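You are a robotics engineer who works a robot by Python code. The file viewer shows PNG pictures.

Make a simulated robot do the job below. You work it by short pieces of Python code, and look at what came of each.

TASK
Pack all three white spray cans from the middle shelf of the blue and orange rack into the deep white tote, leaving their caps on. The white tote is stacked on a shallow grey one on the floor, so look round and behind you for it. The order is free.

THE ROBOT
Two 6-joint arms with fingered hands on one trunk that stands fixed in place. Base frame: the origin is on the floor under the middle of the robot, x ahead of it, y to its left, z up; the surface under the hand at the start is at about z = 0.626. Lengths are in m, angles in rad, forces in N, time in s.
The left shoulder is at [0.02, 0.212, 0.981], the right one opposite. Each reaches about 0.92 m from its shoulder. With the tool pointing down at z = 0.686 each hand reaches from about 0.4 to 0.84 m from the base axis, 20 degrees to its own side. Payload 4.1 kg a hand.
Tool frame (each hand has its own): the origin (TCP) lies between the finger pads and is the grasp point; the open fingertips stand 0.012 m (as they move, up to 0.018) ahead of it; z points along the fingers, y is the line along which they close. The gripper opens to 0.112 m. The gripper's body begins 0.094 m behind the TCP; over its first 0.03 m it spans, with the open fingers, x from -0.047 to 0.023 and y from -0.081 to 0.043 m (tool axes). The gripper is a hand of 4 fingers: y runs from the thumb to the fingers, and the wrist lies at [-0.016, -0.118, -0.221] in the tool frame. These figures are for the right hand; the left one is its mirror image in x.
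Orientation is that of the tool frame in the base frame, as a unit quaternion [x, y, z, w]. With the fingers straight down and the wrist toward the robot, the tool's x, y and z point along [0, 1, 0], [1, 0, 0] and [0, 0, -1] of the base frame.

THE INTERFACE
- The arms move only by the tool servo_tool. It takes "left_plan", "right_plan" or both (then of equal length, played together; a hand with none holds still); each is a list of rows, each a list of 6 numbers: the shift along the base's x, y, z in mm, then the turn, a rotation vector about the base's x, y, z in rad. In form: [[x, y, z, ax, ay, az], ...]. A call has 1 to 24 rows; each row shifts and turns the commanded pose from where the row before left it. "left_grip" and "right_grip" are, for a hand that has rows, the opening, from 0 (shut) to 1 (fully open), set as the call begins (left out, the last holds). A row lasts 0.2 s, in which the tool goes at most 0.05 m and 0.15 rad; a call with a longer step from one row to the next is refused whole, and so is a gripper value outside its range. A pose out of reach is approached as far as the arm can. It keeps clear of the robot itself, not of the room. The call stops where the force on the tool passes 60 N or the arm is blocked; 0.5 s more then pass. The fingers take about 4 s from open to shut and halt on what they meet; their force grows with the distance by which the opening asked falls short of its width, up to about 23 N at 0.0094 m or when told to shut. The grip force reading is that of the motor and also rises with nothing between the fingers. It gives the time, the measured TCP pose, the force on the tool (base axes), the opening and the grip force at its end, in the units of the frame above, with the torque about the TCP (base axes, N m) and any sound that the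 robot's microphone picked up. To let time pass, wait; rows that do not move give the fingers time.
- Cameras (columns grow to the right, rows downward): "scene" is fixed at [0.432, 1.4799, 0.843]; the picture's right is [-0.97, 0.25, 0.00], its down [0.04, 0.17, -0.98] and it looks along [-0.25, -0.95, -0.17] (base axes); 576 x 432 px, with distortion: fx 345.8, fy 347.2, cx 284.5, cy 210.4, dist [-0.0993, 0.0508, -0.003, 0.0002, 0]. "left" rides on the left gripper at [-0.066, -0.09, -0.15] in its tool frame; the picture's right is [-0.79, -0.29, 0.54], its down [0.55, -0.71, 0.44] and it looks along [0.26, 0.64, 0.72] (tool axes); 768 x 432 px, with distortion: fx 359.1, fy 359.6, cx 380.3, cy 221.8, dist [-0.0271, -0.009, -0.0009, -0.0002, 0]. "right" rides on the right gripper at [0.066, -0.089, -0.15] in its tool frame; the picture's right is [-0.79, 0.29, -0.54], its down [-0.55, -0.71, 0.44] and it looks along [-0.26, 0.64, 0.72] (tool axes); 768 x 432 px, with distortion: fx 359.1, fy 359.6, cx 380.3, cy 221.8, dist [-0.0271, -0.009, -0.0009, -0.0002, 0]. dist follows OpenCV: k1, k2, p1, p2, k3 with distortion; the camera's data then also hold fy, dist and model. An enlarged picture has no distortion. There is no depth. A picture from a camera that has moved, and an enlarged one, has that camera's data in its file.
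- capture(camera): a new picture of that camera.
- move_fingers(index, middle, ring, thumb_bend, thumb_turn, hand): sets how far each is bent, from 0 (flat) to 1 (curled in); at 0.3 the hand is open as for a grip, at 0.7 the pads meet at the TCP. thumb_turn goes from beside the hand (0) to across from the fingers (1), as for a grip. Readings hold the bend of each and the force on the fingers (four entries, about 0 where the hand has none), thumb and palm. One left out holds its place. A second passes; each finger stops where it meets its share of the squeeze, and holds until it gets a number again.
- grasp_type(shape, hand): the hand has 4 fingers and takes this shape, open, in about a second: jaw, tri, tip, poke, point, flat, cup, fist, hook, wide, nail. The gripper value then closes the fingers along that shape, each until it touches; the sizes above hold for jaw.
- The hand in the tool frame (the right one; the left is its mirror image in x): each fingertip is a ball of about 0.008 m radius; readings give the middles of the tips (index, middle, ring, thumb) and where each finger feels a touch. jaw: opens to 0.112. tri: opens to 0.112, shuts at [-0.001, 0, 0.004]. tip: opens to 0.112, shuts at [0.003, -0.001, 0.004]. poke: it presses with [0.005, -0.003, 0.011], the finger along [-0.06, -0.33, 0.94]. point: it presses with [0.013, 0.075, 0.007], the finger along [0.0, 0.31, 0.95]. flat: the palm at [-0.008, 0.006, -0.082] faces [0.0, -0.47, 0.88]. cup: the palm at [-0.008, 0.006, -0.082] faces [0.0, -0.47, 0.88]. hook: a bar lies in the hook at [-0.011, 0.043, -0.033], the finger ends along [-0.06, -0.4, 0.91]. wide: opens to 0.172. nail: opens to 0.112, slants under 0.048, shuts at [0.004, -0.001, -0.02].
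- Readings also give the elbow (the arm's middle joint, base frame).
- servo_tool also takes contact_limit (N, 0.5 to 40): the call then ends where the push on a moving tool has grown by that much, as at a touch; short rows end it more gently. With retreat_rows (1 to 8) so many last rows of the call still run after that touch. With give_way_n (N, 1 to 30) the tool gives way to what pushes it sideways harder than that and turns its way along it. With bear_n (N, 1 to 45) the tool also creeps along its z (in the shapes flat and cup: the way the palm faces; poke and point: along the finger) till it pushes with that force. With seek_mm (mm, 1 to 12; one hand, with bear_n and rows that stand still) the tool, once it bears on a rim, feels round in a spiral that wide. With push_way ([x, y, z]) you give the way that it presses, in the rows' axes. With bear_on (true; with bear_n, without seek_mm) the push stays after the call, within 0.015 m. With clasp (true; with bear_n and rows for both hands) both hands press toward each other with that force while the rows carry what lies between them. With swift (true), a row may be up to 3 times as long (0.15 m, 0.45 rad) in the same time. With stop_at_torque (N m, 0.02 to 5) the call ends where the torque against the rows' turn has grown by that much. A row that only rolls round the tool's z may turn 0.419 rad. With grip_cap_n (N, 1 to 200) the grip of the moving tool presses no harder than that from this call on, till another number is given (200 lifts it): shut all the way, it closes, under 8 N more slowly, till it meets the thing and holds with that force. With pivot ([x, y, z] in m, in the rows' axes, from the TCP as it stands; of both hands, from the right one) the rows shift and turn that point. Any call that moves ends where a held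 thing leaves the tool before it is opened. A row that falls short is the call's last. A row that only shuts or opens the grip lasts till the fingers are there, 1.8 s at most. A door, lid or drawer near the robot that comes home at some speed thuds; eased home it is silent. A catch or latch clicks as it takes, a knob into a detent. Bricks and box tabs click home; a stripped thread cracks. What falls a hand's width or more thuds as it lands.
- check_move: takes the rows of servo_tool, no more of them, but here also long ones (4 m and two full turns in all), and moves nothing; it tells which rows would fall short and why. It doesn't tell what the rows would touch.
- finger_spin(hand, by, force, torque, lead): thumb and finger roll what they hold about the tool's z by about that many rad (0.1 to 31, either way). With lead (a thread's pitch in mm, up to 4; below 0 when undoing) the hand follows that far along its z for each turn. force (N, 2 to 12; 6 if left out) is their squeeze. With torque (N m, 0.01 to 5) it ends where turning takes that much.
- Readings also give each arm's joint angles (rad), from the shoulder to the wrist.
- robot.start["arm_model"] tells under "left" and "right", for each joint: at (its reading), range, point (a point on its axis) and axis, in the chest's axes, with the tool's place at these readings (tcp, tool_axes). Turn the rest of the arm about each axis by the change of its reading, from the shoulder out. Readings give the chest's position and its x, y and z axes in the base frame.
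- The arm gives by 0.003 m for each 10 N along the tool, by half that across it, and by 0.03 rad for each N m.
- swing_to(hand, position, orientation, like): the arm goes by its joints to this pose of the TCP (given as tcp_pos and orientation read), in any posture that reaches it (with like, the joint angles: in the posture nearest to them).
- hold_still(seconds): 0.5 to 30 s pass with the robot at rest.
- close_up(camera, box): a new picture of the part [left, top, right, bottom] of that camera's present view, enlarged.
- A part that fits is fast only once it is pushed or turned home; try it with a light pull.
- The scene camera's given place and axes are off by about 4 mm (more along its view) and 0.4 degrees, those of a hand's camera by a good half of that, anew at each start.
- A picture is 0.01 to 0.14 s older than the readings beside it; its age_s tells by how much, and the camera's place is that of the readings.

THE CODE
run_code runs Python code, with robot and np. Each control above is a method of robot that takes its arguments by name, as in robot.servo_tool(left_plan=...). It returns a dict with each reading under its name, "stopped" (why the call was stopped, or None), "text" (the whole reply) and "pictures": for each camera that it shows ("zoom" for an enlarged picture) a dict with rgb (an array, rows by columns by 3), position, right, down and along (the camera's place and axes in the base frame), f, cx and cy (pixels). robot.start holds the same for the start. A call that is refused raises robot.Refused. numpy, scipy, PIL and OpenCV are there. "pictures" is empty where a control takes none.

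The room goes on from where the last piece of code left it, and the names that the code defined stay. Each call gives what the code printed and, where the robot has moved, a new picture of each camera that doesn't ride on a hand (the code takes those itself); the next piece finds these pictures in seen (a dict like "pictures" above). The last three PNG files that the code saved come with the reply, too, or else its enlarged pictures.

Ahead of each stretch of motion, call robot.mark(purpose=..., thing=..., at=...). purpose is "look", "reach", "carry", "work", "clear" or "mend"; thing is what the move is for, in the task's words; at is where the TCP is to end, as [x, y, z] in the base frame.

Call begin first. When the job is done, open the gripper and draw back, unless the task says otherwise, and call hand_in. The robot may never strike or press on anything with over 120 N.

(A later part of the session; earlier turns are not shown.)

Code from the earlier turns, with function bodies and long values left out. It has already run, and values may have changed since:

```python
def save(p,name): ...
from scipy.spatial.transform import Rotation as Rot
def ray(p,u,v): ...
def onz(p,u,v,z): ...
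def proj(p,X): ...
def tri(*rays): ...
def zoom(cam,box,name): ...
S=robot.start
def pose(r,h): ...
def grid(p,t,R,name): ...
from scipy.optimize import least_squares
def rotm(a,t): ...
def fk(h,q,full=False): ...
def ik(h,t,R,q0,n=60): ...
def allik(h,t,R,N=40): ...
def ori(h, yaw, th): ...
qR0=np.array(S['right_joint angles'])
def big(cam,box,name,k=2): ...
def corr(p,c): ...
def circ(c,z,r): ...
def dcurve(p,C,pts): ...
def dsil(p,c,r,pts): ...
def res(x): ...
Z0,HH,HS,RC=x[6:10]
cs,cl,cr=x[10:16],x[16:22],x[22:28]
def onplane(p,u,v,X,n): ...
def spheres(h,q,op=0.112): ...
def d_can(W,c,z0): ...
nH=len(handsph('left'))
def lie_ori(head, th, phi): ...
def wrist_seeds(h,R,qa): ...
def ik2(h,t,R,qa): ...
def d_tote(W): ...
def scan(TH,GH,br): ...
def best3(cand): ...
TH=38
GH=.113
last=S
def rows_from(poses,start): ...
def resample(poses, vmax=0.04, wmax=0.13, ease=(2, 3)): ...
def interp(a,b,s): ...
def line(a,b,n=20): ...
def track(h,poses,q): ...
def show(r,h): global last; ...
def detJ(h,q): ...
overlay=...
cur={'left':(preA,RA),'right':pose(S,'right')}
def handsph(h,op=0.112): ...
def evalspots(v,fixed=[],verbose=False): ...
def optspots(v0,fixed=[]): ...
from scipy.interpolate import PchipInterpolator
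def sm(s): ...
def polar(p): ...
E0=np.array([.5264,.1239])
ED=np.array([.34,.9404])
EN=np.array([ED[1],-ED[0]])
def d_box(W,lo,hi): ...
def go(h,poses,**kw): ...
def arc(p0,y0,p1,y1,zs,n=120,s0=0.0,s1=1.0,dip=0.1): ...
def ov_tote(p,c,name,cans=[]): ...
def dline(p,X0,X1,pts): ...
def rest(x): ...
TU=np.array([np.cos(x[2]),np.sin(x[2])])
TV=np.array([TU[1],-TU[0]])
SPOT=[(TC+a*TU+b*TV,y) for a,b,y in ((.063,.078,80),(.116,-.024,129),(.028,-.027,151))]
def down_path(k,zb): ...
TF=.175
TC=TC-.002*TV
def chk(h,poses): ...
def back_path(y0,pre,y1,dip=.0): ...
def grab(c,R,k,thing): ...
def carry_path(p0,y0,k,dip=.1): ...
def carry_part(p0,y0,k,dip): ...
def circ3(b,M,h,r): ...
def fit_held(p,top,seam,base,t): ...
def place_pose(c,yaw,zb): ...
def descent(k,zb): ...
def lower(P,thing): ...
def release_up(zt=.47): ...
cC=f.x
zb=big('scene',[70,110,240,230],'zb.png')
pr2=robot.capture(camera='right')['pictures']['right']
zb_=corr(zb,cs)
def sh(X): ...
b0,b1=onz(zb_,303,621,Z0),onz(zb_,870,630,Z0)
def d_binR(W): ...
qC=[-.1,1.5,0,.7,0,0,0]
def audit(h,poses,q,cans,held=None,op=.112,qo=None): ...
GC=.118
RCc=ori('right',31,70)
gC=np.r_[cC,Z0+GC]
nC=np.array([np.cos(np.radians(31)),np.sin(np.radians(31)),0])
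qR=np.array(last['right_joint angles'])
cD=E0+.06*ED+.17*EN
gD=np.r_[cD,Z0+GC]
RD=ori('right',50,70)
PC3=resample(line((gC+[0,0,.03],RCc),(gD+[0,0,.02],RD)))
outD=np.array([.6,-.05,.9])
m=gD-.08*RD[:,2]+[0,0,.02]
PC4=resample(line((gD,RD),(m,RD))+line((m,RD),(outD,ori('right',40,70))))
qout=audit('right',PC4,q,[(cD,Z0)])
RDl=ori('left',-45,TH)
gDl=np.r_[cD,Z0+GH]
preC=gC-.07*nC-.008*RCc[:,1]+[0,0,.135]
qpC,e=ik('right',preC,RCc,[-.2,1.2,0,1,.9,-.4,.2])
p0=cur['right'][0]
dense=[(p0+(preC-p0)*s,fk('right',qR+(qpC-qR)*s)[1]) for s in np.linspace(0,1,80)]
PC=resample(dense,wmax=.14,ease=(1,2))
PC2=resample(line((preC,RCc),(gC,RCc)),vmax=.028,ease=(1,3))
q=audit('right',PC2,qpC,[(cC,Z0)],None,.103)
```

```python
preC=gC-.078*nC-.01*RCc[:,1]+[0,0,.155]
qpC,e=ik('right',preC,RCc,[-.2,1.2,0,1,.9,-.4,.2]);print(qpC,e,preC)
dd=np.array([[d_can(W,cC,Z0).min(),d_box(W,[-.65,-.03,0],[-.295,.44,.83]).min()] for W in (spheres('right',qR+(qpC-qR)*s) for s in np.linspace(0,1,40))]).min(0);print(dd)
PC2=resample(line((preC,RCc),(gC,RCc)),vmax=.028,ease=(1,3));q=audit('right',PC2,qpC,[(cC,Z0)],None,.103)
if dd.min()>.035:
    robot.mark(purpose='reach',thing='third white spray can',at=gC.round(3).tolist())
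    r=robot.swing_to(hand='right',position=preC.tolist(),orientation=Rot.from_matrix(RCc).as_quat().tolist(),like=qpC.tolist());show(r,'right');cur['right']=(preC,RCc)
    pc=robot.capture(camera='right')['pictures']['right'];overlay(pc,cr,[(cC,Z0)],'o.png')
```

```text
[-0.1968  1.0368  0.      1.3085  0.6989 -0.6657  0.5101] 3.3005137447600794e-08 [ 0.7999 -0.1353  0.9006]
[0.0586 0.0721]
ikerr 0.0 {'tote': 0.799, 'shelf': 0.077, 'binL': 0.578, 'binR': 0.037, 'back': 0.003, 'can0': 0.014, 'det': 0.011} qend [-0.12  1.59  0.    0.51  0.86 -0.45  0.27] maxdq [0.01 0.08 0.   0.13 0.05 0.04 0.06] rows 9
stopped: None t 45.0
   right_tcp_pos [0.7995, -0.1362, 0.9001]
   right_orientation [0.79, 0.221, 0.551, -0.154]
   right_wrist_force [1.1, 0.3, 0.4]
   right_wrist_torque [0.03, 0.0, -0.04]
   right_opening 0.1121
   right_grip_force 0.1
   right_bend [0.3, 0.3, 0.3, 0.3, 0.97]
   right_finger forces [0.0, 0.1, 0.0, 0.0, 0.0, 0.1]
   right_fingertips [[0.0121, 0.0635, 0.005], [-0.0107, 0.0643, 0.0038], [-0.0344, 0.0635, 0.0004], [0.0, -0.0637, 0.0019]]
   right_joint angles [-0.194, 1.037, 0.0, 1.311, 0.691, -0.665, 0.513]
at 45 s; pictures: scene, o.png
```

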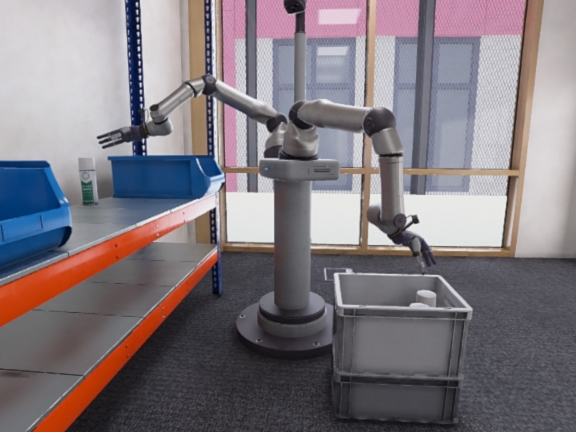

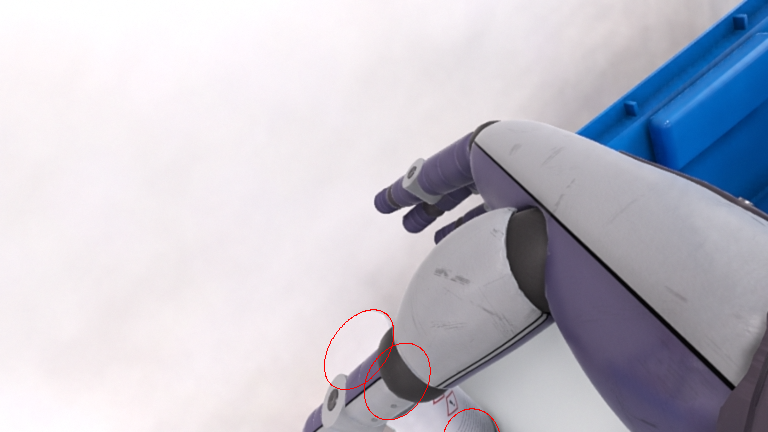

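```python
h4=big('right',[300,295,540,432],'h4.png',1)
g=h4['rgb'].astype(float);h4['rgb']=np.clip((g/255)**3*255,0,255).astype(np.uint8);overlay(h4,cr,[(cC,Z0)],'h4.png')
chk('right',PC2)
```

```text
every row is in reach
at 45 s; pictures: scene, h4.png
```

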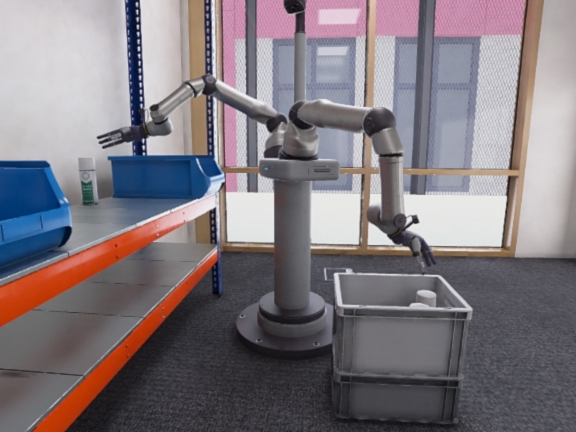

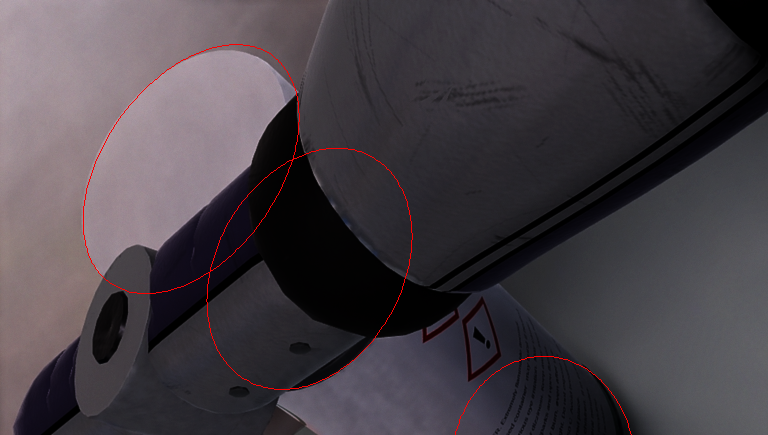

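```python
r=go('right',PC2,right_grip=0.92)
if r['stopped'] is None and max(r['right_finger forces'])<1 and np.linalg.norm(pose(r,'right')[0]-gC)<.005:
    r=robot.servo_tool(right_plan=[[0]*6],right_grip=0.4);show(r,'right')
pc=robot.capture(camera='right')['pictures']['right'];overlay(pc,cr,[(cC,Z0)],'o.png')
z=big('scene',[50,110,200,230],'z.png');overlay(z,cs,[(cC,Z0)],'z.png')
cD=E0+.09*ED+.15*EN;gD=np.r_[cD,Z0+GC];RD=ori('right',50,70);print(cD)
Zf=PchipInterpolator([0,.2,.8,1],[0,.03,.03,.007])
D=[]
for s in np.linspace(0,1,80):
    p,R=interp((gC,RCc),(gD,RD),sm((s-.08)/.84));D.append((p+[0,0,Zf(s)],R))
PC3=resample(D,vmax=.035,ease=(2,3));q=audit('right',PC3,r['right_joint angles'],[],GC,.065);chk('right',PC3)
```

```text
stopped: None t 47.2
   right_tcp_pos [0.8719, -0.1043, 0.745]
   right_orientation [0.79, 0.222, 0.551, -0.154]
   right_wrist_force [-0.3, 0.0, 0.3]
   right_wrist_torque [-0.02, 0.0, -0.01]
   right_opening 0.1016
   right_grip_force 0.1
   right_bend [0.34, 0.33, 0.33, 0.34, 0.99]
   right_finger forces [0.0, 0.0, 0.0, 0.1, 0.1, 0.0]
   right_fingertips [[0.0103, 0.0582, 0.0048], [-0.0108, 0.0594, 0.004], [-0.0341, 0.0599, 0.0002], [-0.0009, -0.0595, 0.0031]]
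   right_joint angles [-0.122, 1.592, 0.0, 0.515, 0.853, -0.45, 0.271]
   right joints allow a turn about the tool's z of [0.0, -0.873]
stopped: None t 48.7
   right_tcp_pos [0.8711, -0.1037, 0.7459]
   right_orientation [0.79, 0.222, 0.551, -0.154]
   right_wrist_force [-0.1, 1.0, -0.8]
   right_mean force [0.01, 0.2, 0.2]
   right_wrist_torque [-0.02, 0.0, 0.0]
   right_opening 0.0583
   right_grip_force 23.3
   right_bend [0.48, 0.48, 0.49, 0.51, 1.0]
   right_finger forces [12.1, 7.1, 2.6, 0.0, 22.1, 0.0]
   right_fingertips [[0.0083, 0.0388, 0.0039], [-0.0112, 0.0388, 0.0037], [-0.0311, 0.0383, -0.0001], [0.0005, -0.0373, 0.0028]]
   right_touch [[0.009, 0.0328, 0.0048], [-0.0107, 0.0339, 0.004], [-0.0305, 0.0327, 0.0014], [0.0003, -0.0314, 0.0032]]
   right_joint angles [-0.124, 1.592, 0.0, 0.518, 0.853, -0.45, 0.271]
   right joints allow a turn about the tool's z of [0.0, -0.873]
[0.6981 0.1575]
ikerr 0.0 {'tote': 0.678, 'shelf': 0.084, 'binL': 0.407, 'binR': 0.057, 'back': 0.018, 'det': 0.012} qend [-0.54  1.47  0.    1.24  0.57 -0.87  0.75] maxdq [0.05 0.06 0.   0.15 0.1  0.08 0.13] rows 13
every row is in reach
at 49 s; pictures: scene, o.png, z.png
```

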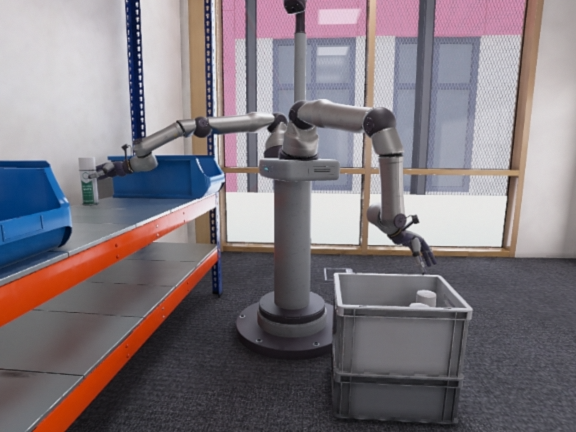

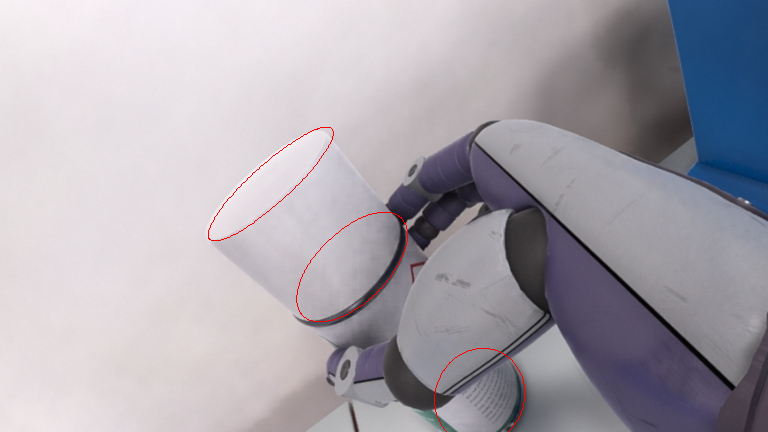

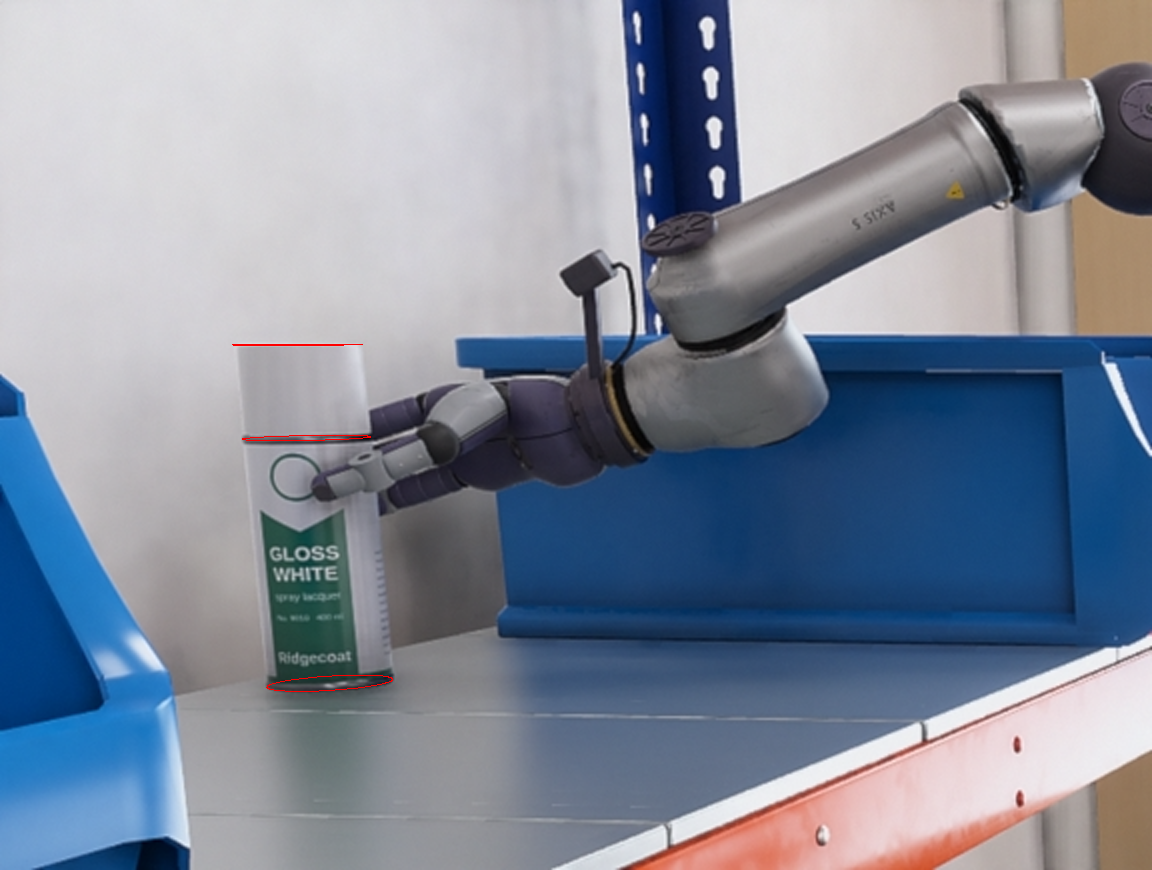

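```python
Zf=PchipInterpolator([0,.2,.75,1],[0,.032,.032,.014])
D=[]
for s in np.linspace(0,1,80):
    p,R=interp((gC,RCc),(gD,RD),sm((s-.1)/.85));D.append((p+[0,0,Zf(s)],R))
PC3=resample(D,vmax=.035,ease=(2,3))
robot.mark(purpose='carry',thing='third white spray can',at=gD.round(3).tolist())
r=go('right',PC3)
pc=robot.capture(camera='right')['pictures']['right'];overlay(pc,cr,[(cD,Z0+.014)],'o.png')
z=big('scene',[50,110,200,230],'z.png');overlay(z,cs,[(cD,Z0+.014)],'z.png')
```

```text
stopped: None t 51.6
   right_tcp_pos [0.6982, 0.1576, 0.7596]
   right_orientation [0.741, 0.347, 0.52, -0.243]
   right_wrist_force [0.3, -0.3, -4.0]
   right_wrist_torque [0.01, 0.02, 0.02]
   right_opening 0.0575
   right_grip_force 23.2
   right_bend [0.48, 0.48, 0.49, 0.51, 1.0]
   right_finger forces [11.7, 7.6, 2.6, 0.1, 21.7, 0.0]
   right_fingertips [[0.0083, 0.0388, 0.0039], [-0.0112, 0.0388, 0.0037], [-0.0311, 0.0383, -0.0001], [-0.0002, -0.0372, 0.0033]]
   right_touch [[0.0099, 0.033, 0.0038], [-0.0108, 0.0337, 0.004], [-0.0305, 0.0324, 0.0017], [-0.001, -0.0318, 0.0027]]
   right_joint angles [-0.541, 1.456, 0.0, 1.253, 0.571, -0.864, 0.752]
   right joints allow a turn about the tool's z of [1.222, -4.363]
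at 52 s; pictures: scene, o.png, z.png
```

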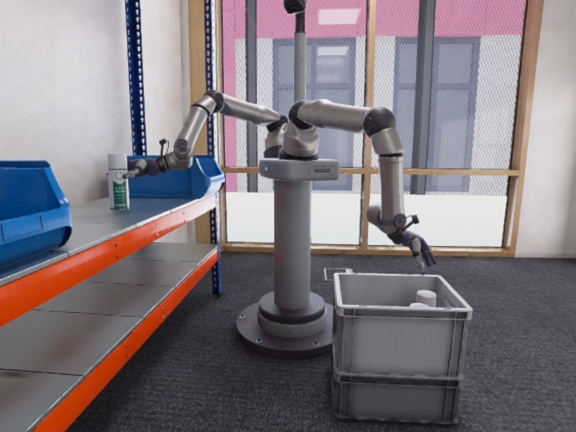

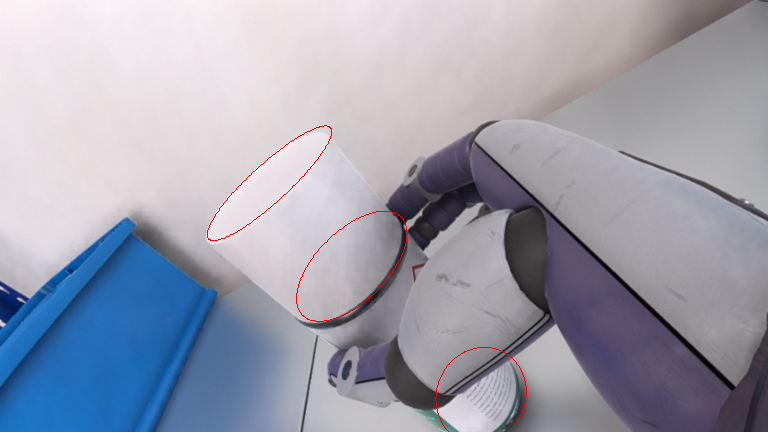

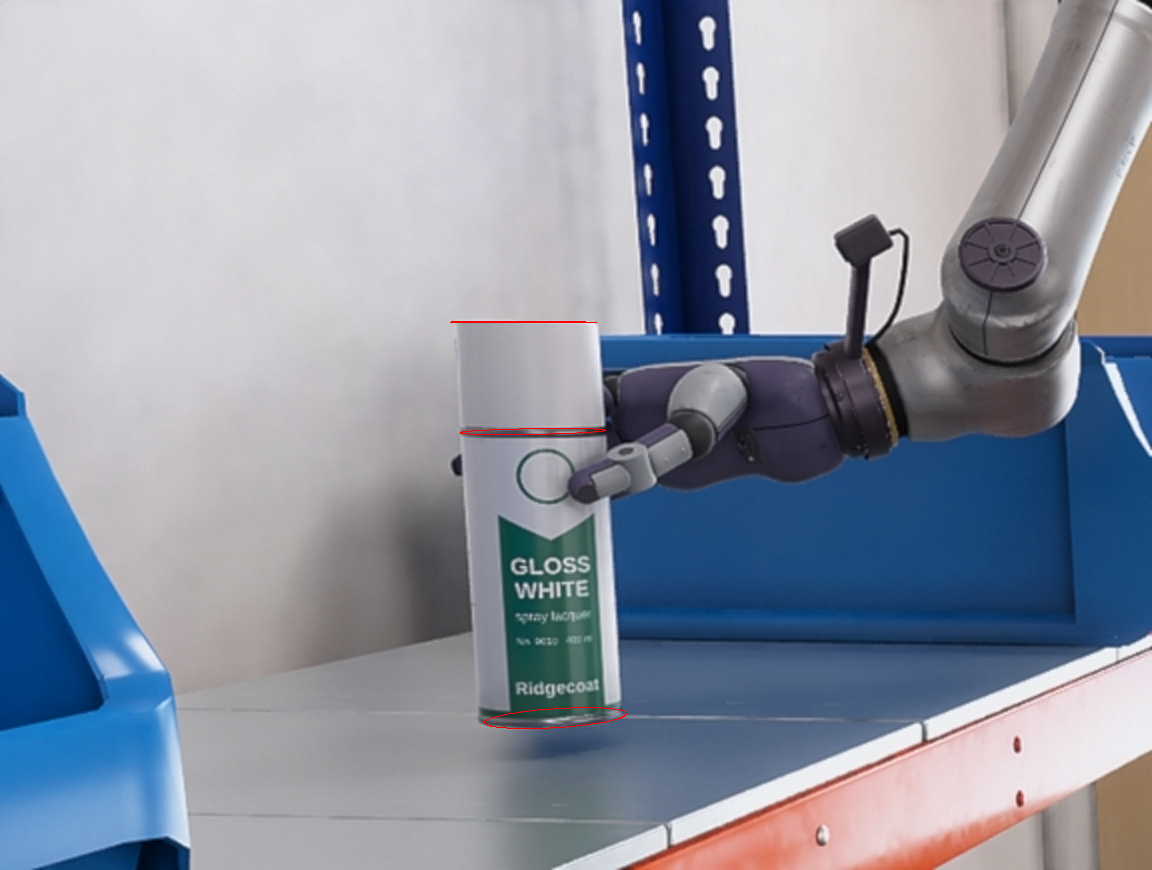

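```python
t,R=cur['right'];r=go('right',[(t-[0,0,.003*i],R) for i in range(1,8)],contact_limit=3)
t,R=cur['right']
outD=np.array([.62,-.08,.94]);m=t-.14*RD[:,2];Ro=ori('right',38,62)
D=[((1-s)**2*t+2*s*(1-s)*m+s*s*outD,interp((t,R),(outD,Ro),s*s)[1]) for s in np.linspace(0,1,40)]
PC4=resample(D,vmax=.045,ease=(2,2))
if abs(r['right_tcp_pos'][2]-gD[2])<.004:
    robot.mark(purpose='clear',thing='third white spray can',at=outD.tolist())
    r=robot.servo_tool(right_plan=[[0]*6],right_grip=0.9);show(r,'right')
qout=audit('right',PC4,r['right_joint angles'],[(cD,Z0)],None,.1);chk('right',PC4)
yD=-45;RDl=ori('left',yD,TH);gDl=np.r_[cD,Z0+GH];preD=gDl-.125*RDl[:,2]
p0,R0=cur['left'];D=arc(p0,129,preD,yD,[(.2,p0[2]+.06),(.82,preD[2]-.003)],dip=.05)
dR=Rot.from_matrix(D[0][1].T@R0).as_rotvec()
DL=[(p,R@Rot.from_rotvec(dR*(1-sm(i/60))).as_matrix()) for i,(p,R) in enumerate(D)]
PL=resample(DL,vmax=.0495,wmax=.148,ease=(1,2))
audit('left',PL+line((preD,RDl),(gDl,RDl),4),r['left_joint angles'],[(cD,Z0),(SPOT[0][0],TF)],None,.112,qout);print(len(PL),track('left',PL,r['left_joint angles'])[0].max(0))
```

```text
stopped: stopped in row 6 (right hand): the force on the tool changed by as much as was asked; the commanded pose now lies on the row's line, as far along as the tool got t 53.4
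   right_tcp_pos [0.6988, 0.1578, 0.7479]
   right_orientation [0.741, 0.348, 0.52, -0.243]
   right_wrist_force [0.1, -0.3, -1.8]
   right_wrist_torque [-0.06, -0.02, 0.01]
   right_opening 0.057
   right_grip_force 22.7
   right_bend [0.48, 0.47, 0.49, 0.51, 1.0]
   right_finger forces [12.4, 7.6, 2.5, 0.1, 21.8, 0.0]
   right_fingertips [[0.0102, 0.038, 0.0055], [-0.0117, 0.0395, 0.0055], [-0.0321, 0.0377, -0.0007], [0.0012, -0.0373, 0.0044]]
   right_touch [[0.0091, 0.0328, 0.0039], [-0.0107, 0.034, 0.0053], [-0.0313, 0.0324, 0.0021], [0.0011, -0.0321, 0.0035]]
   right_joint angles [-0.534, 1.485, 0.0, 1.236, 0.557, -0.873, 0.761]
   right joints allow a turn about the tool's z of [1.396, -4.363]
   stopped in row 6 (right hand) the force on the tool changed by as much as was asked; the commanded pose now lies on the row's line, as far along as the tool got
stopped: None t 54.9
   right_tcp_pos [0.6988, 0.1578, 0.748]
   right_orientation [0.741, 0.347, 0.52, -0.243]
   right_wrist_force [-0.5, -0.6, 0.1]
   right_mean force [0.09, -0.01, -0.62]
   right_wrist_torque [-0.01, -0.03, -0.01]
   right_opening 0.1024
   right_grip_force 0.1
   right_bend [0.34, 0.34, 0.34, 0.33, 0.98]
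   right_finger forces [0.0, 0.0, 0.1, 0.0, 0.0, 0.0]
   right_fingertips [[0.0111, 0.0567, 0.0048], [-0.0111, 0.0584, 0.0054], [-0.0337, 0.0583, -0.0001], [0.0002, -0.0589, 0.0039]]
   right_joint angles [-0.534, 1.485, 0.0, 1.236, 0.557, -0.873, 0.763]
   right joints allow a turn about the tool's z of [1.396, -4.363]
ikerr 0.0 {'tote': 0.677, 'shelf': 0.084, 'binL': 0.42, 'binR': 0.068, 'back': 0.245, 'can0': 0.017, 'det': 0.029} qend [-0.41  0.68  0.    2.    0.76 -0.86  0.56] maxdq [0.02 0.11 0.   0.17 0.07 0.07 0.09] rows 10
every row is in reach
ikerr 0.0 {'tote': 0.076, 'shelf': 0.083, 'binL': 0.144, 'binR': 0.299, 'back': 0.268, 'can0': 0.006, 'can1': 0.103, 'other': 0.116, 'det': 0.017} qend [-0.09  1.04  0.    1.51  0.88 -0.48 -0.06] maxdq [0.08 0.11 0.   0.11 0.09 0.05 0.07] rows 32
28 [ 1.8791  1.2322  0.      2.184   1.288  -0.4224  0.9944]
at 55 s; pictures: scene
```

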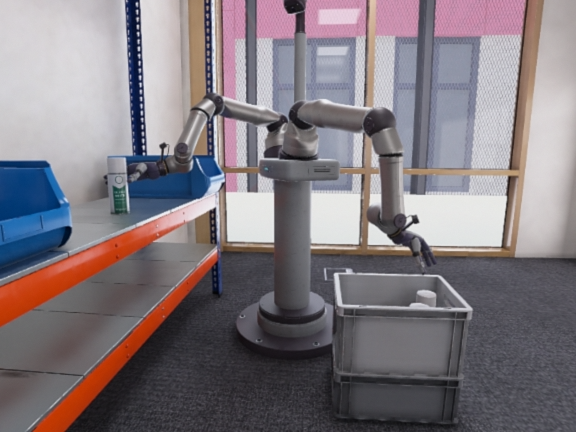

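```python
r=go('right',PC4)
p0,R0=cur['left'];D=arc(p0,129,preD,yD,[(.2,p0[2]+.06),(.82,preD[2]-.003)],dip=.115)
DL=[(p,R@Rot.from_rotvec(dR*(1-sm(i/60))).as_matrix()) for i,(p,R) in enumerate(D)]
for m in range(len(DL),0,-1):
    PL=resample(DL[:m],vmax=.0495,wmax=.148,ease=(1,2))
    if len(PL)<=24:break
print(m,PL[-1][0],preD)
audit('left',PL,r['left_joint angles'],[(cD,Z0),(SPOT[0][0],TF)],None,.112,r['right_joint angles']);Q,e=track('left',PL,r['left_joint angles']);print(Q.max(0))
if r['stopped'] is None and chk('left',PL) and Q[:,3].max()<2.47:
    robot.mark(purpose='reach',thing='third white spray can',at=gDl.round(3).tolist())
    r=go('left',PL,left_grip=1.0)
    p8=robot.capture(camera='left')['pictures']['left'];overlay(p8,cl,[(cD,Z0)],'o.png')
z=big('scene',[70,130,170,230],'z.png');overlay(z,cs,[(cD,Z0)],'z.png')
```

```text
stopped: None t 57.4
   right_tcp_pos [0.6195, -0.0796, 0.9404]
   right_orientation [0.811, 0.277, 0.487, -0.169]
   right_wrist_force [0.4, -0.2, 1.0]
   right_wrist_torque [-0.01, 0.01, 0.01]
   right_opening 0.1025
   right_grip_force 0.1
   right_bend [0.34, 0.34, 0.34, 0.33, 0.98]
   right_finger forces [0.0, 0.0, 0.0, 0.0, 0.0, 0.0]
   right_fingertips [[0.0105, 0.059, 0.0051], [-0.0111, 0.0584, 0.0054], [-0.0337, 0.0583, -0.0001], [0.0002, -0.0589, 0.0039]]
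   right_joint angles [-0.412, 0.679, 0.0, 2.002, 0.764, -0.862, 0.56]
   right joints allow a turn about the tool's z of [1.396, -4.189]
100 [0.5915 0.3137 0.8365] [0.6436 0.212  0.8391]
ikerr 0.0 {'tote': 0.075, 'shelf': 0.179, 'binL': 0.185, 'binR': 0.415, 'back': 0.435, 'can0': 0.131, 'can1': 0.103, 'other': 0.238, 'det': 0.02} qend [ 0.07  0.6   0.    1.96  0.84 -0.57  0.03] maxdq [0.1  0.06 0.   0.12 0.11 0.08 0.11] rows 24
[ 1.8748  1.2328  0.      2.4131  1.2806 -0.5661  1.1532]
every row is in reach
stopped: None t 62.6
   left_tcp_pos [0.5916, 0.3143, 0.8363]
   left_orientation [0.26, 0.909, -0.088, 0.314]
   left_wrist_force [0.6, 0.3, 0.0]
   left_wrist_torque [-0.02, 0.03, 0.02]
   left_opening 0.1107
   left_grip_force 0.1
   left_bend [0.31, 0.3, 0.3, 0.3, 0.97]
   left_finger forces [0.1, 0.0, 0.0, 0.1, 0.0, 0.0]
   left_fingertips [[-0.0115, 0.0625, 0.004], [0.0099, 0.0637, 0.0039], [0.0349, 0.0637, -0.0003], [-0.0004, -0.0649, 0.0018]]
   left_joint angles [0.068, 0.604, 0.0, 1.963, 0.826, -0.576, 0.049]
   left joints allow a turn about the tool's z of [3.491, -1.745]
at 63 s; pictures: scene, o.png, z.png
```

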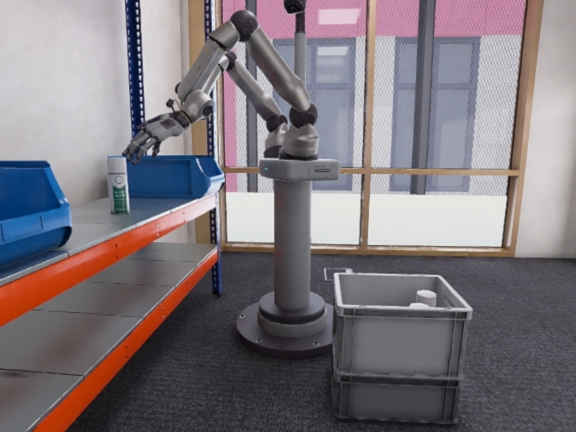

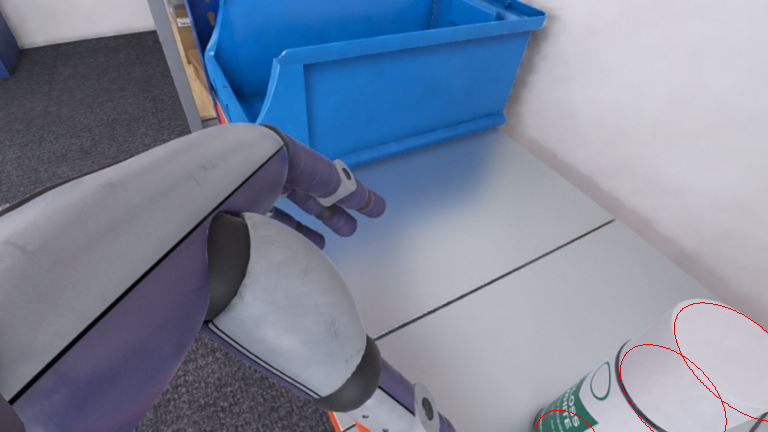

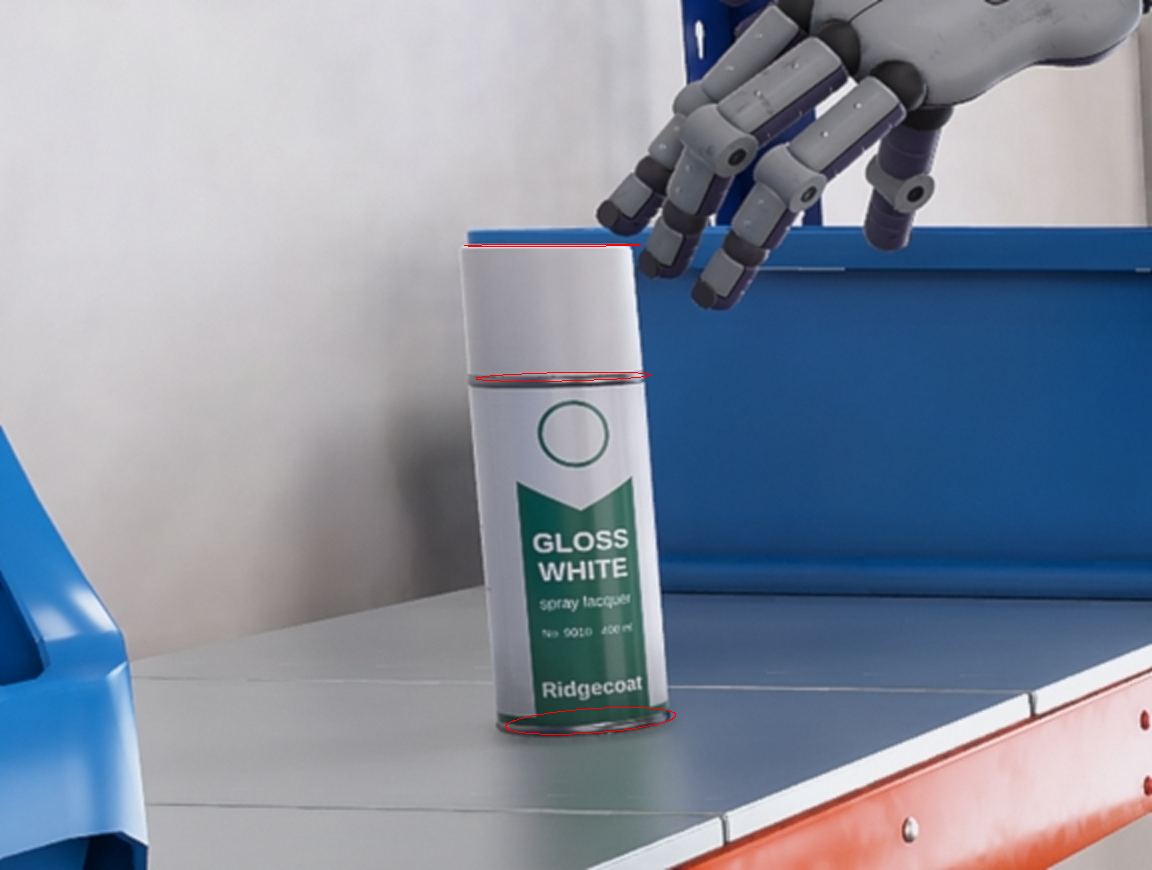

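```python
f=least_squares(lambda c:np.r_[dcurve(corr(p8,cl),circ(c,Z0+HS,RC),[(617,360),(620,383),(635,409),(658,429)]),dsil(corr(z,cs),c,RC,[(471,410),(496,700),(648,410),(667,690)])/2],cD);print(cD,f.x,f.fun)
cD2=f.x;gDl=np.r_[cD2,Z0+GH];preD=gDl-.125*RDl[:,2]
p0,R0=cur['left'];p2=gDl-.06*RDl[:,2]
D=[((1-s)**2*p0+2*s*(1-s)*preD+s*s*p2,interp((p0,R0),(p2,RDl),1-(1-s)**2)[1]) for s in np.linspace(0,1,30)]
P=resample(D+line((p2,RDl),(gDl,RDl)),vmax=.033,ease=(1,4))
audit('left',P,r['left_joint angles'],[(cD2,Z0)],None,.112,r['right_joint angles'])
Q,e=track('left',P,r['left_joint angles']);dm=[d_can(spheres('left',q),cD2,Z0).min() for q in Q];print(np.round(dm,3))
if np.linalg.norm(cD2-cD)<.007 and min(dm)>.003 and chk('left',P):
    r=go('left',P)
    if r['stopped'] is None and max(r['left_finger forces'])<1:
        r=robot.servo_tool(left_plan=[[0]*6],left_grip=0.43);show(r,'left')
        if r['left_finger forces'][4]>15 and min(r['left_finger forces'][:2])>3:
            robot.mark(purpose='carry',thing='third white spray can',at=np.r_[SPOT[2][0],TF+GH].round(3).tolist())
            r=go('left',resample(line(cur['left'],(gDl+[0,0,.045],RDl)),vmax=.025,ease=(1,1)))
t=cur['left'][0]
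p4=robot.capture(camera='left')['pictures']['left'];overlay(p4,cl,[(t[:2],t[2]-GH)],'o2.png')
P,rest_=carry_part(t,yD,2,.13);print(P[-1][0])
Q,e=track('left',P,last['left_joint angles']);print(Q.max(0),e)
audit('left',P,last['left_joint angles'],[(SPOT[0][0],TF)],GH,.065,r['right_joint angles']);chk('left',P)
```

```text
[0.6981 0.1575] [0.7006 0.1602] [-0.4532  0.0983  0.3625  1.4166 -0.3066 -0.4224  1.1922  0.3428]
ikerr 0.0 {'tote': 0.7, 'shelf': 0.083, 'binL': 0.254, 'binR': 0.302, 'back': 0.267, 'can0': 0.006, 'other': 0.119, 'det': 0.019} qend [-0.08  1.04  0.    1.49  0.88 -0.47 -0.08] maxdq [0.03 0.08 0.   0.07 0.01 0.03 0.04] rows 10
[0.12  0.097 0.077 0.058 0.04  0.027 0.019 0.013 0.008 0.006]
every row is in reach
stopped: None t 64.9
   left_tcp_pos [0.6996, 0.1594, 0.7403]
   left_orientation [0.36, 0.874, -0.125, 0.301]
   left_wrist_force [0.5, 0.1, 0.7]
   left_wrist_torque [0.04, -0.01, 0.02]
   left_opening 0.1107
   left_grip_force 0.1
   left_bend [0.31, 0.3, 0.3, 0.3, 0.97]
   left_finger forces [0.0, 0.0, 0.0, 0.1, 0.1, 0.0]
   left_fingertips [[-0.0115, 0.0625, 0.004], [0.0099, 0.0637, 0.0039], [0.0349, 0.0637, -0.0003], [-0.0004, -0.0649, 0.0018]]
   left_joint angles [-0.084, 1.044, 0.0, 1.492, 0.885, -0.476, -0.075]
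   left joints allow a turn about the tool's z of [2.618, -1.571]
stopped: None t 66.6
   left_tcp_pos [0.6993, 0.1593, 0.7404]
   left_orientation [0.36, 0.874, -0.125, 0.301]
   left_wrist_force [-0.6, -1.0, 0.3]
   left_mean force [-0.05, -0.08, 0.15]
   left_wrist_torque [0.05, 0.05, -0.04]
   left_opening 0.0568
   left_grip_force 22.2
   left_bend [0.49, 0.49, 0.53, 0.5, 1.0]
   left_finger forces [13.1, 8.4, 0.2, 0.0, 21.5, 0.0]
   left_fingertips [[-0.0088, 0.0356, 0.0053], [0.011, 0.0376, 0.0045], [0.0309, 0.0311, 0.0002], [0.0007, -0.0378, 0.0035]]
   left_touch [[-0.0078, 0.0321, 0.0023], [0.0107, 0.0321, 0.005], None, [0.0001, -0.0323, 0.0042]]
   left_joint angles [-0.086, 1.044, 0.0, 1.494, 0.885, -0.478, -0.073]
   left joints allow a turn about the tool's z of [2.618, -1.571]
stopped: None t 67.6
   left_tcp_pos [0.6981, 0.1603, 0.786]
   left_orientation [0.36, 0.875, -0.125, 0.299]
   left_wrist_force [-0.2, 0.1, -3.6]
   left_wrist_torque [0.0, 0.04, 0.03]
   left_opening 0.0556
   left_grip_force 19.3
   left_bend [0.5, 0.49, 0.55, 0.5, 1.0]
   left_finger forces [10.2, 6.8, 1.5, 0.0, 18.4, 0.1]
   left_fingertips [[-0.0088, 0.0356, 0.0053], [0.0112, 0.0371, 0.0054], [0.0306, 0.0299, 0.0005], [0.0, -0.039, 0.0032]]
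   left_touch [[-0.0086, 0.0307, 0.0016], [0.0088, 0.0319, 0.0046], [0.028, 0.0242, 0.0023], [-0.0001, -0.0336, 0.0039]]
   left_joint angles [-0.098, 0.948, 0.0, 1.499, 1.059, -0.433, -0.257]
   left joints allow a turn about the tool's z of [2.618, -1.571]
[-0.1056  0.5728  0.61  ]
[ 1.4046  0.9429  0.      2.3194  1.4915 -0.4528  1.1489] 9.074848233834309e-06
ikerr 0.0 {'tote': 0.094, 'shelf': 0.128, 'binL': 0.201, 'binR': 0.321, 'back': 0.289, 'can0': 0.14, 'other': 0.13, 'det': 0.021} qend [ 1.4   0.94  0.    2.    1.49 -0.95  1.09] maxdq [0.09 0.05 0.   0.1  0.06 0.07 0.1 ] rows 24
every row is in reach
at 68 s; pictures: scene, o2.png
```

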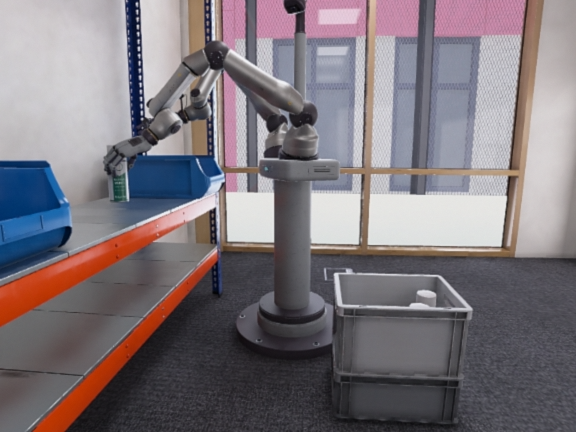

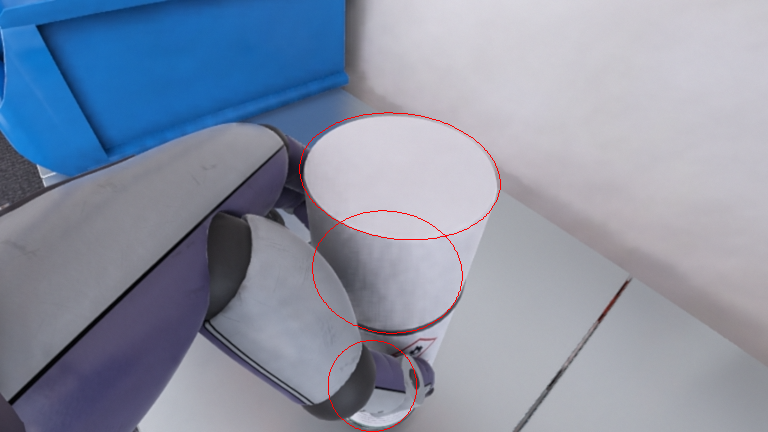

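```python
r=go('left',P,left_grip=0.4)
t=cur['left'][0]
p9=robot.capture(camera='left')['pictures']['left'];ov_tote(p9,cl,'o.png',[(SPOT[0][0],TF),(SPOT[1][0],TF)])
h3=big('left',[250,100,560,432],'h3.png',2)
u=proj(S['pictures']['scene'],t)[0];s3=big('scene',[int(u[0]-70),int(u[1]-40),int(u[0]+100),int(u[1]+100)],'s3.png',2);overlay(s3,cs,[(t[:2],t[2]-GH)],'s3.png')
```

```text
stopped: None t 72.8
   left_tcp_pos [-0.1059, 0.5736, 0.6096]
   left_orientation [0.825, -0.461, -0.285, -0.16]
   left_wrist_force [0.1, -0.1, -3.3]
   left_wrist_torque [0.02, 0.04, -0.05]
   left_opening 0.055
   left_grip_force 23.4
   left_bend [0.5, 0.49, 0.55, 0.51, 1.0]
   left_finger forces [12.9, 7.6, 1.0, 0.0, 21.2, 0.0]
   left_fingertips [[-0.0088, 0.0356, 0.0053], [0.0112, 0.0371, 0.0054], [0.0306, 0.0299, 0.0005], [0.0, -0.039, 0.0032]]
   left_touch [[-0.0073, 0.0307, 0.0041], [0.0103, 0.0326, 0.0054], [0.0279, 0.0248, 0.0032], [0.0002, -0.0334, 0.0037]]
   left_joint angles [1.405, 0.949, 0.0, 1.997, 1.484, -0.951, 1.105]
   left joints allow a turn about the tool's z of [1.571, -1.222]
at 73 s; pictures: scene, o.png, h3.png, s3.png
```

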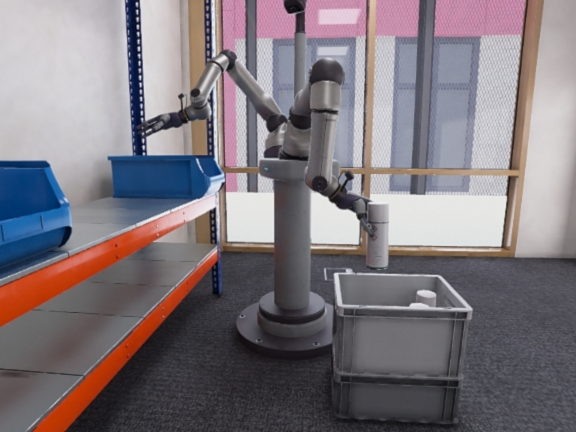

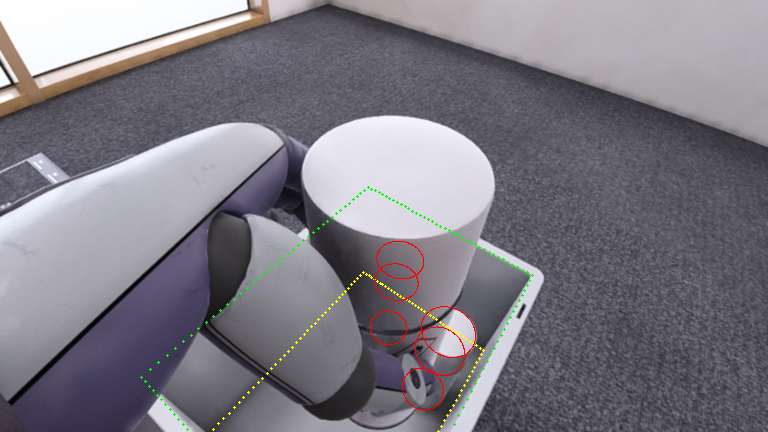

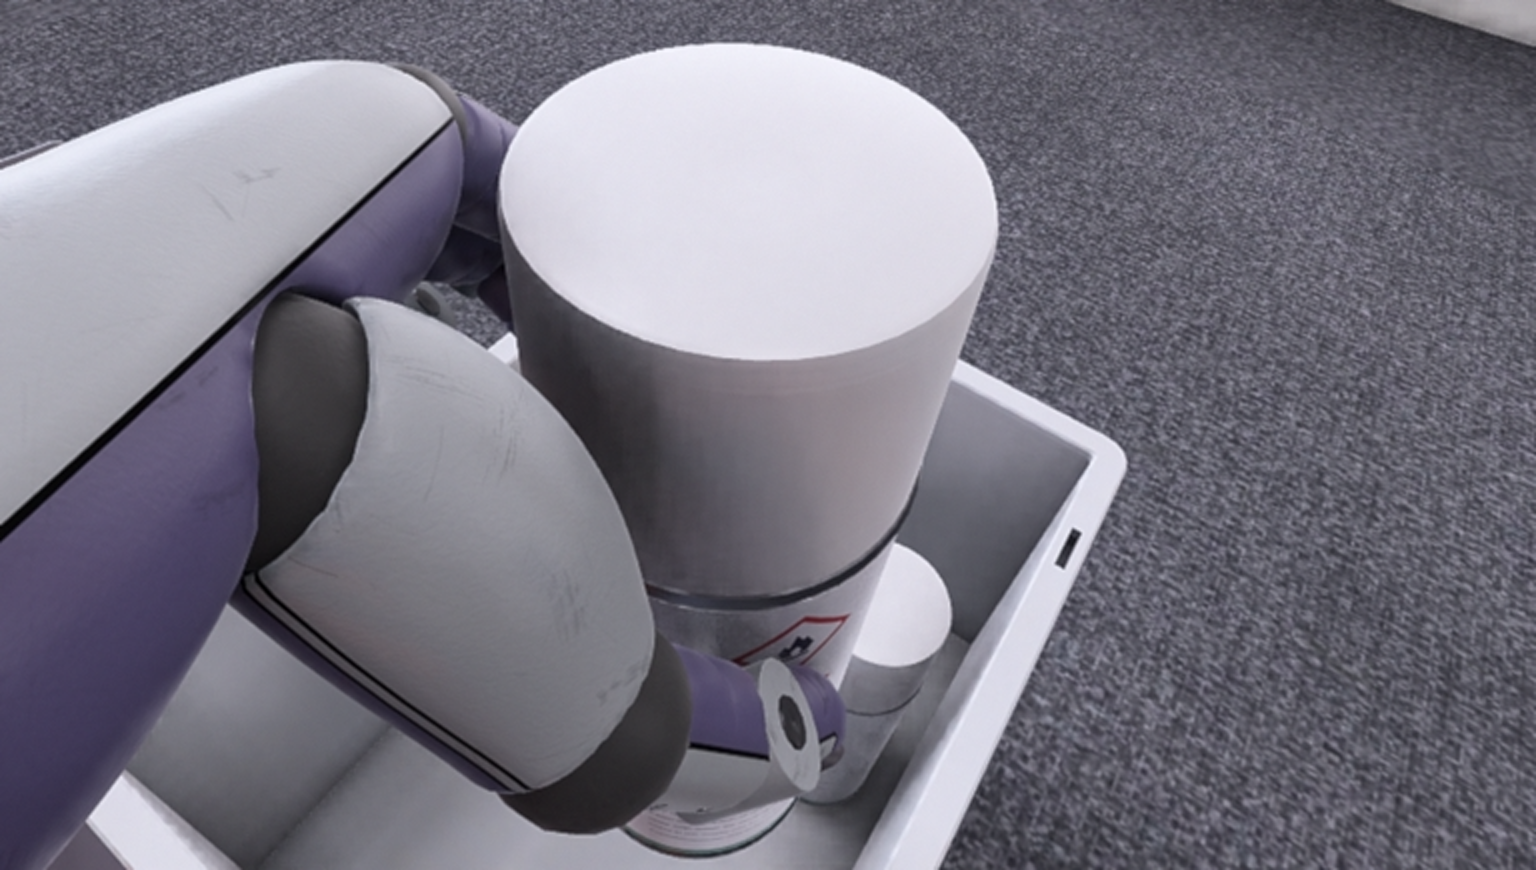

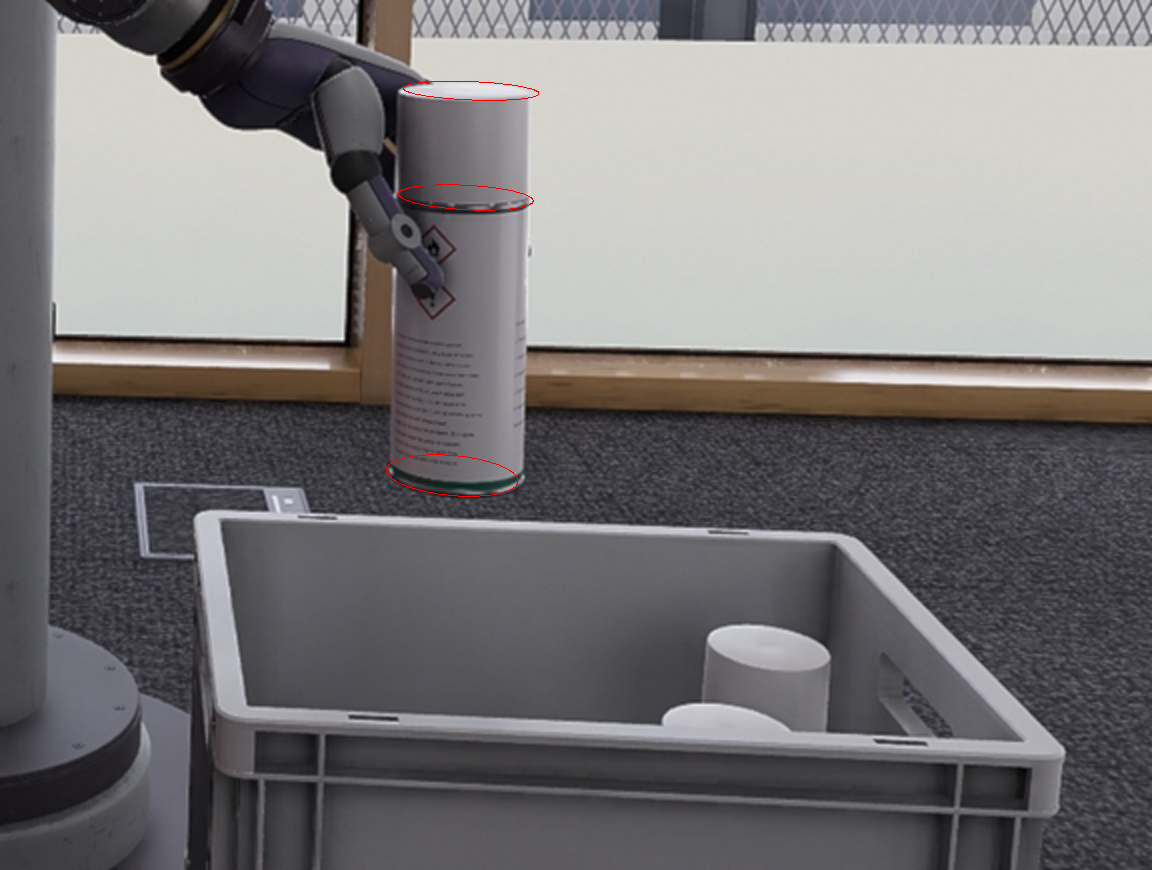

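```python
t,R=pose(last,'left')
b,M=fit_held(corr(h3,cl),[(730,43),(850,63),(950,122),(997,215),(965,290),(880,343),(760,360),(640,339),(545,280),(499,190),(530,112),(620,60)],[(660,594),(710,603),(770,602),(830,583),(880,549)],[(630,836),(665,853),(705,857),(750,846),(785,819)],t)
print('base-tcp',b-t,'axis',M[:,2],'lean',np.degrees(np.arccos(M[2,2])))
bT,aT=R.T@(b-t),R.T@M[:,2];print(bT,aT)
for a_,b_,yaw in ((.028,-.027,151),(.026,-.026,149),(.024,-.026,147)):
    c=TC+a_*TU+b_*TV;pp=place_pose(c,yaw,TF);q,e=ik('left',*pp,[1.77,1.87,0,.57,2.06,-.95,.47]);W=spheres('left',q,.092);d=d_tote(W)
    print(a_,b_,yaw,q.round(2),round(e,4),d[:nH].min().round(3),d[nH:].min().round(3),[(d_can(W,s[0],TF).min().round(3),(np.linalg.norm(c-s[0])-2*RC).round(3)) for s in SPOT[:2]])
SPOT[2]=(TC+.027*TU-.026*TV,150)
P=descent(2,TF+.008)
audit('left',P,last['left_joint angles'],[(SPOT[0][0],TF),(SPOT[1][0],TF)],.115,.065);chk('left',P+[(P[-1][0]-[0,0,.025],P[-1][1])])
```

```text
[-0.1087  0.5783  0.4951  0.0283  0.0132  0.0313] 2.640938287884175
base-tcp [-0.0028  0.0047 -0.1145] axis [ 0.0132 -0.0283  0.9995] lean 1.7875539058136434
[0.0664 0.0001 0.0934] [-0.5931  0.0023 -0.8051]
0.028 -0.027 151 [ 1.77  1.86  0.    0.59  2.07 -0.93  0.44] 0.0 0.022 0.022 [(np.float64(0.027), np.float64(0.048)), (np.float64(0.047), np.float64(0.023))]
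0.026 -0.026 149 [ 1.76  1.85  0.    0.63  2.03 -0.91  0.47] 0.0 0.022 0.02 [(np.float64(0.029), np.float64(0.047)), (np.float64(0.047), np.float64(0.025))]
0.024 -0.026 147 [ 1.75  1.85  0.    0.67  1.98 -0.89  0.51] 0.0 0.022 0.019 [(np.float64(0.032), np.float64(0.048)), (np.float64(0.046), np.float64(0.027))]
ikerr 0.0 {'tote': 0.025, 'shelf': 0.528, 'binL': 0.529, 'binR': 0.681, 'back': 0.985, 'can0': 0.037, 'can1': 0.026, 'det': 0.029} qend [ 1.76  1.82  0.    0.67  2.03 -0.91  0.49] maxdq [0.08 0.11 0.   0.17 0.14 0.04 0.11] rows 13
every row is in reach
at 73 s; pictures: scene
```

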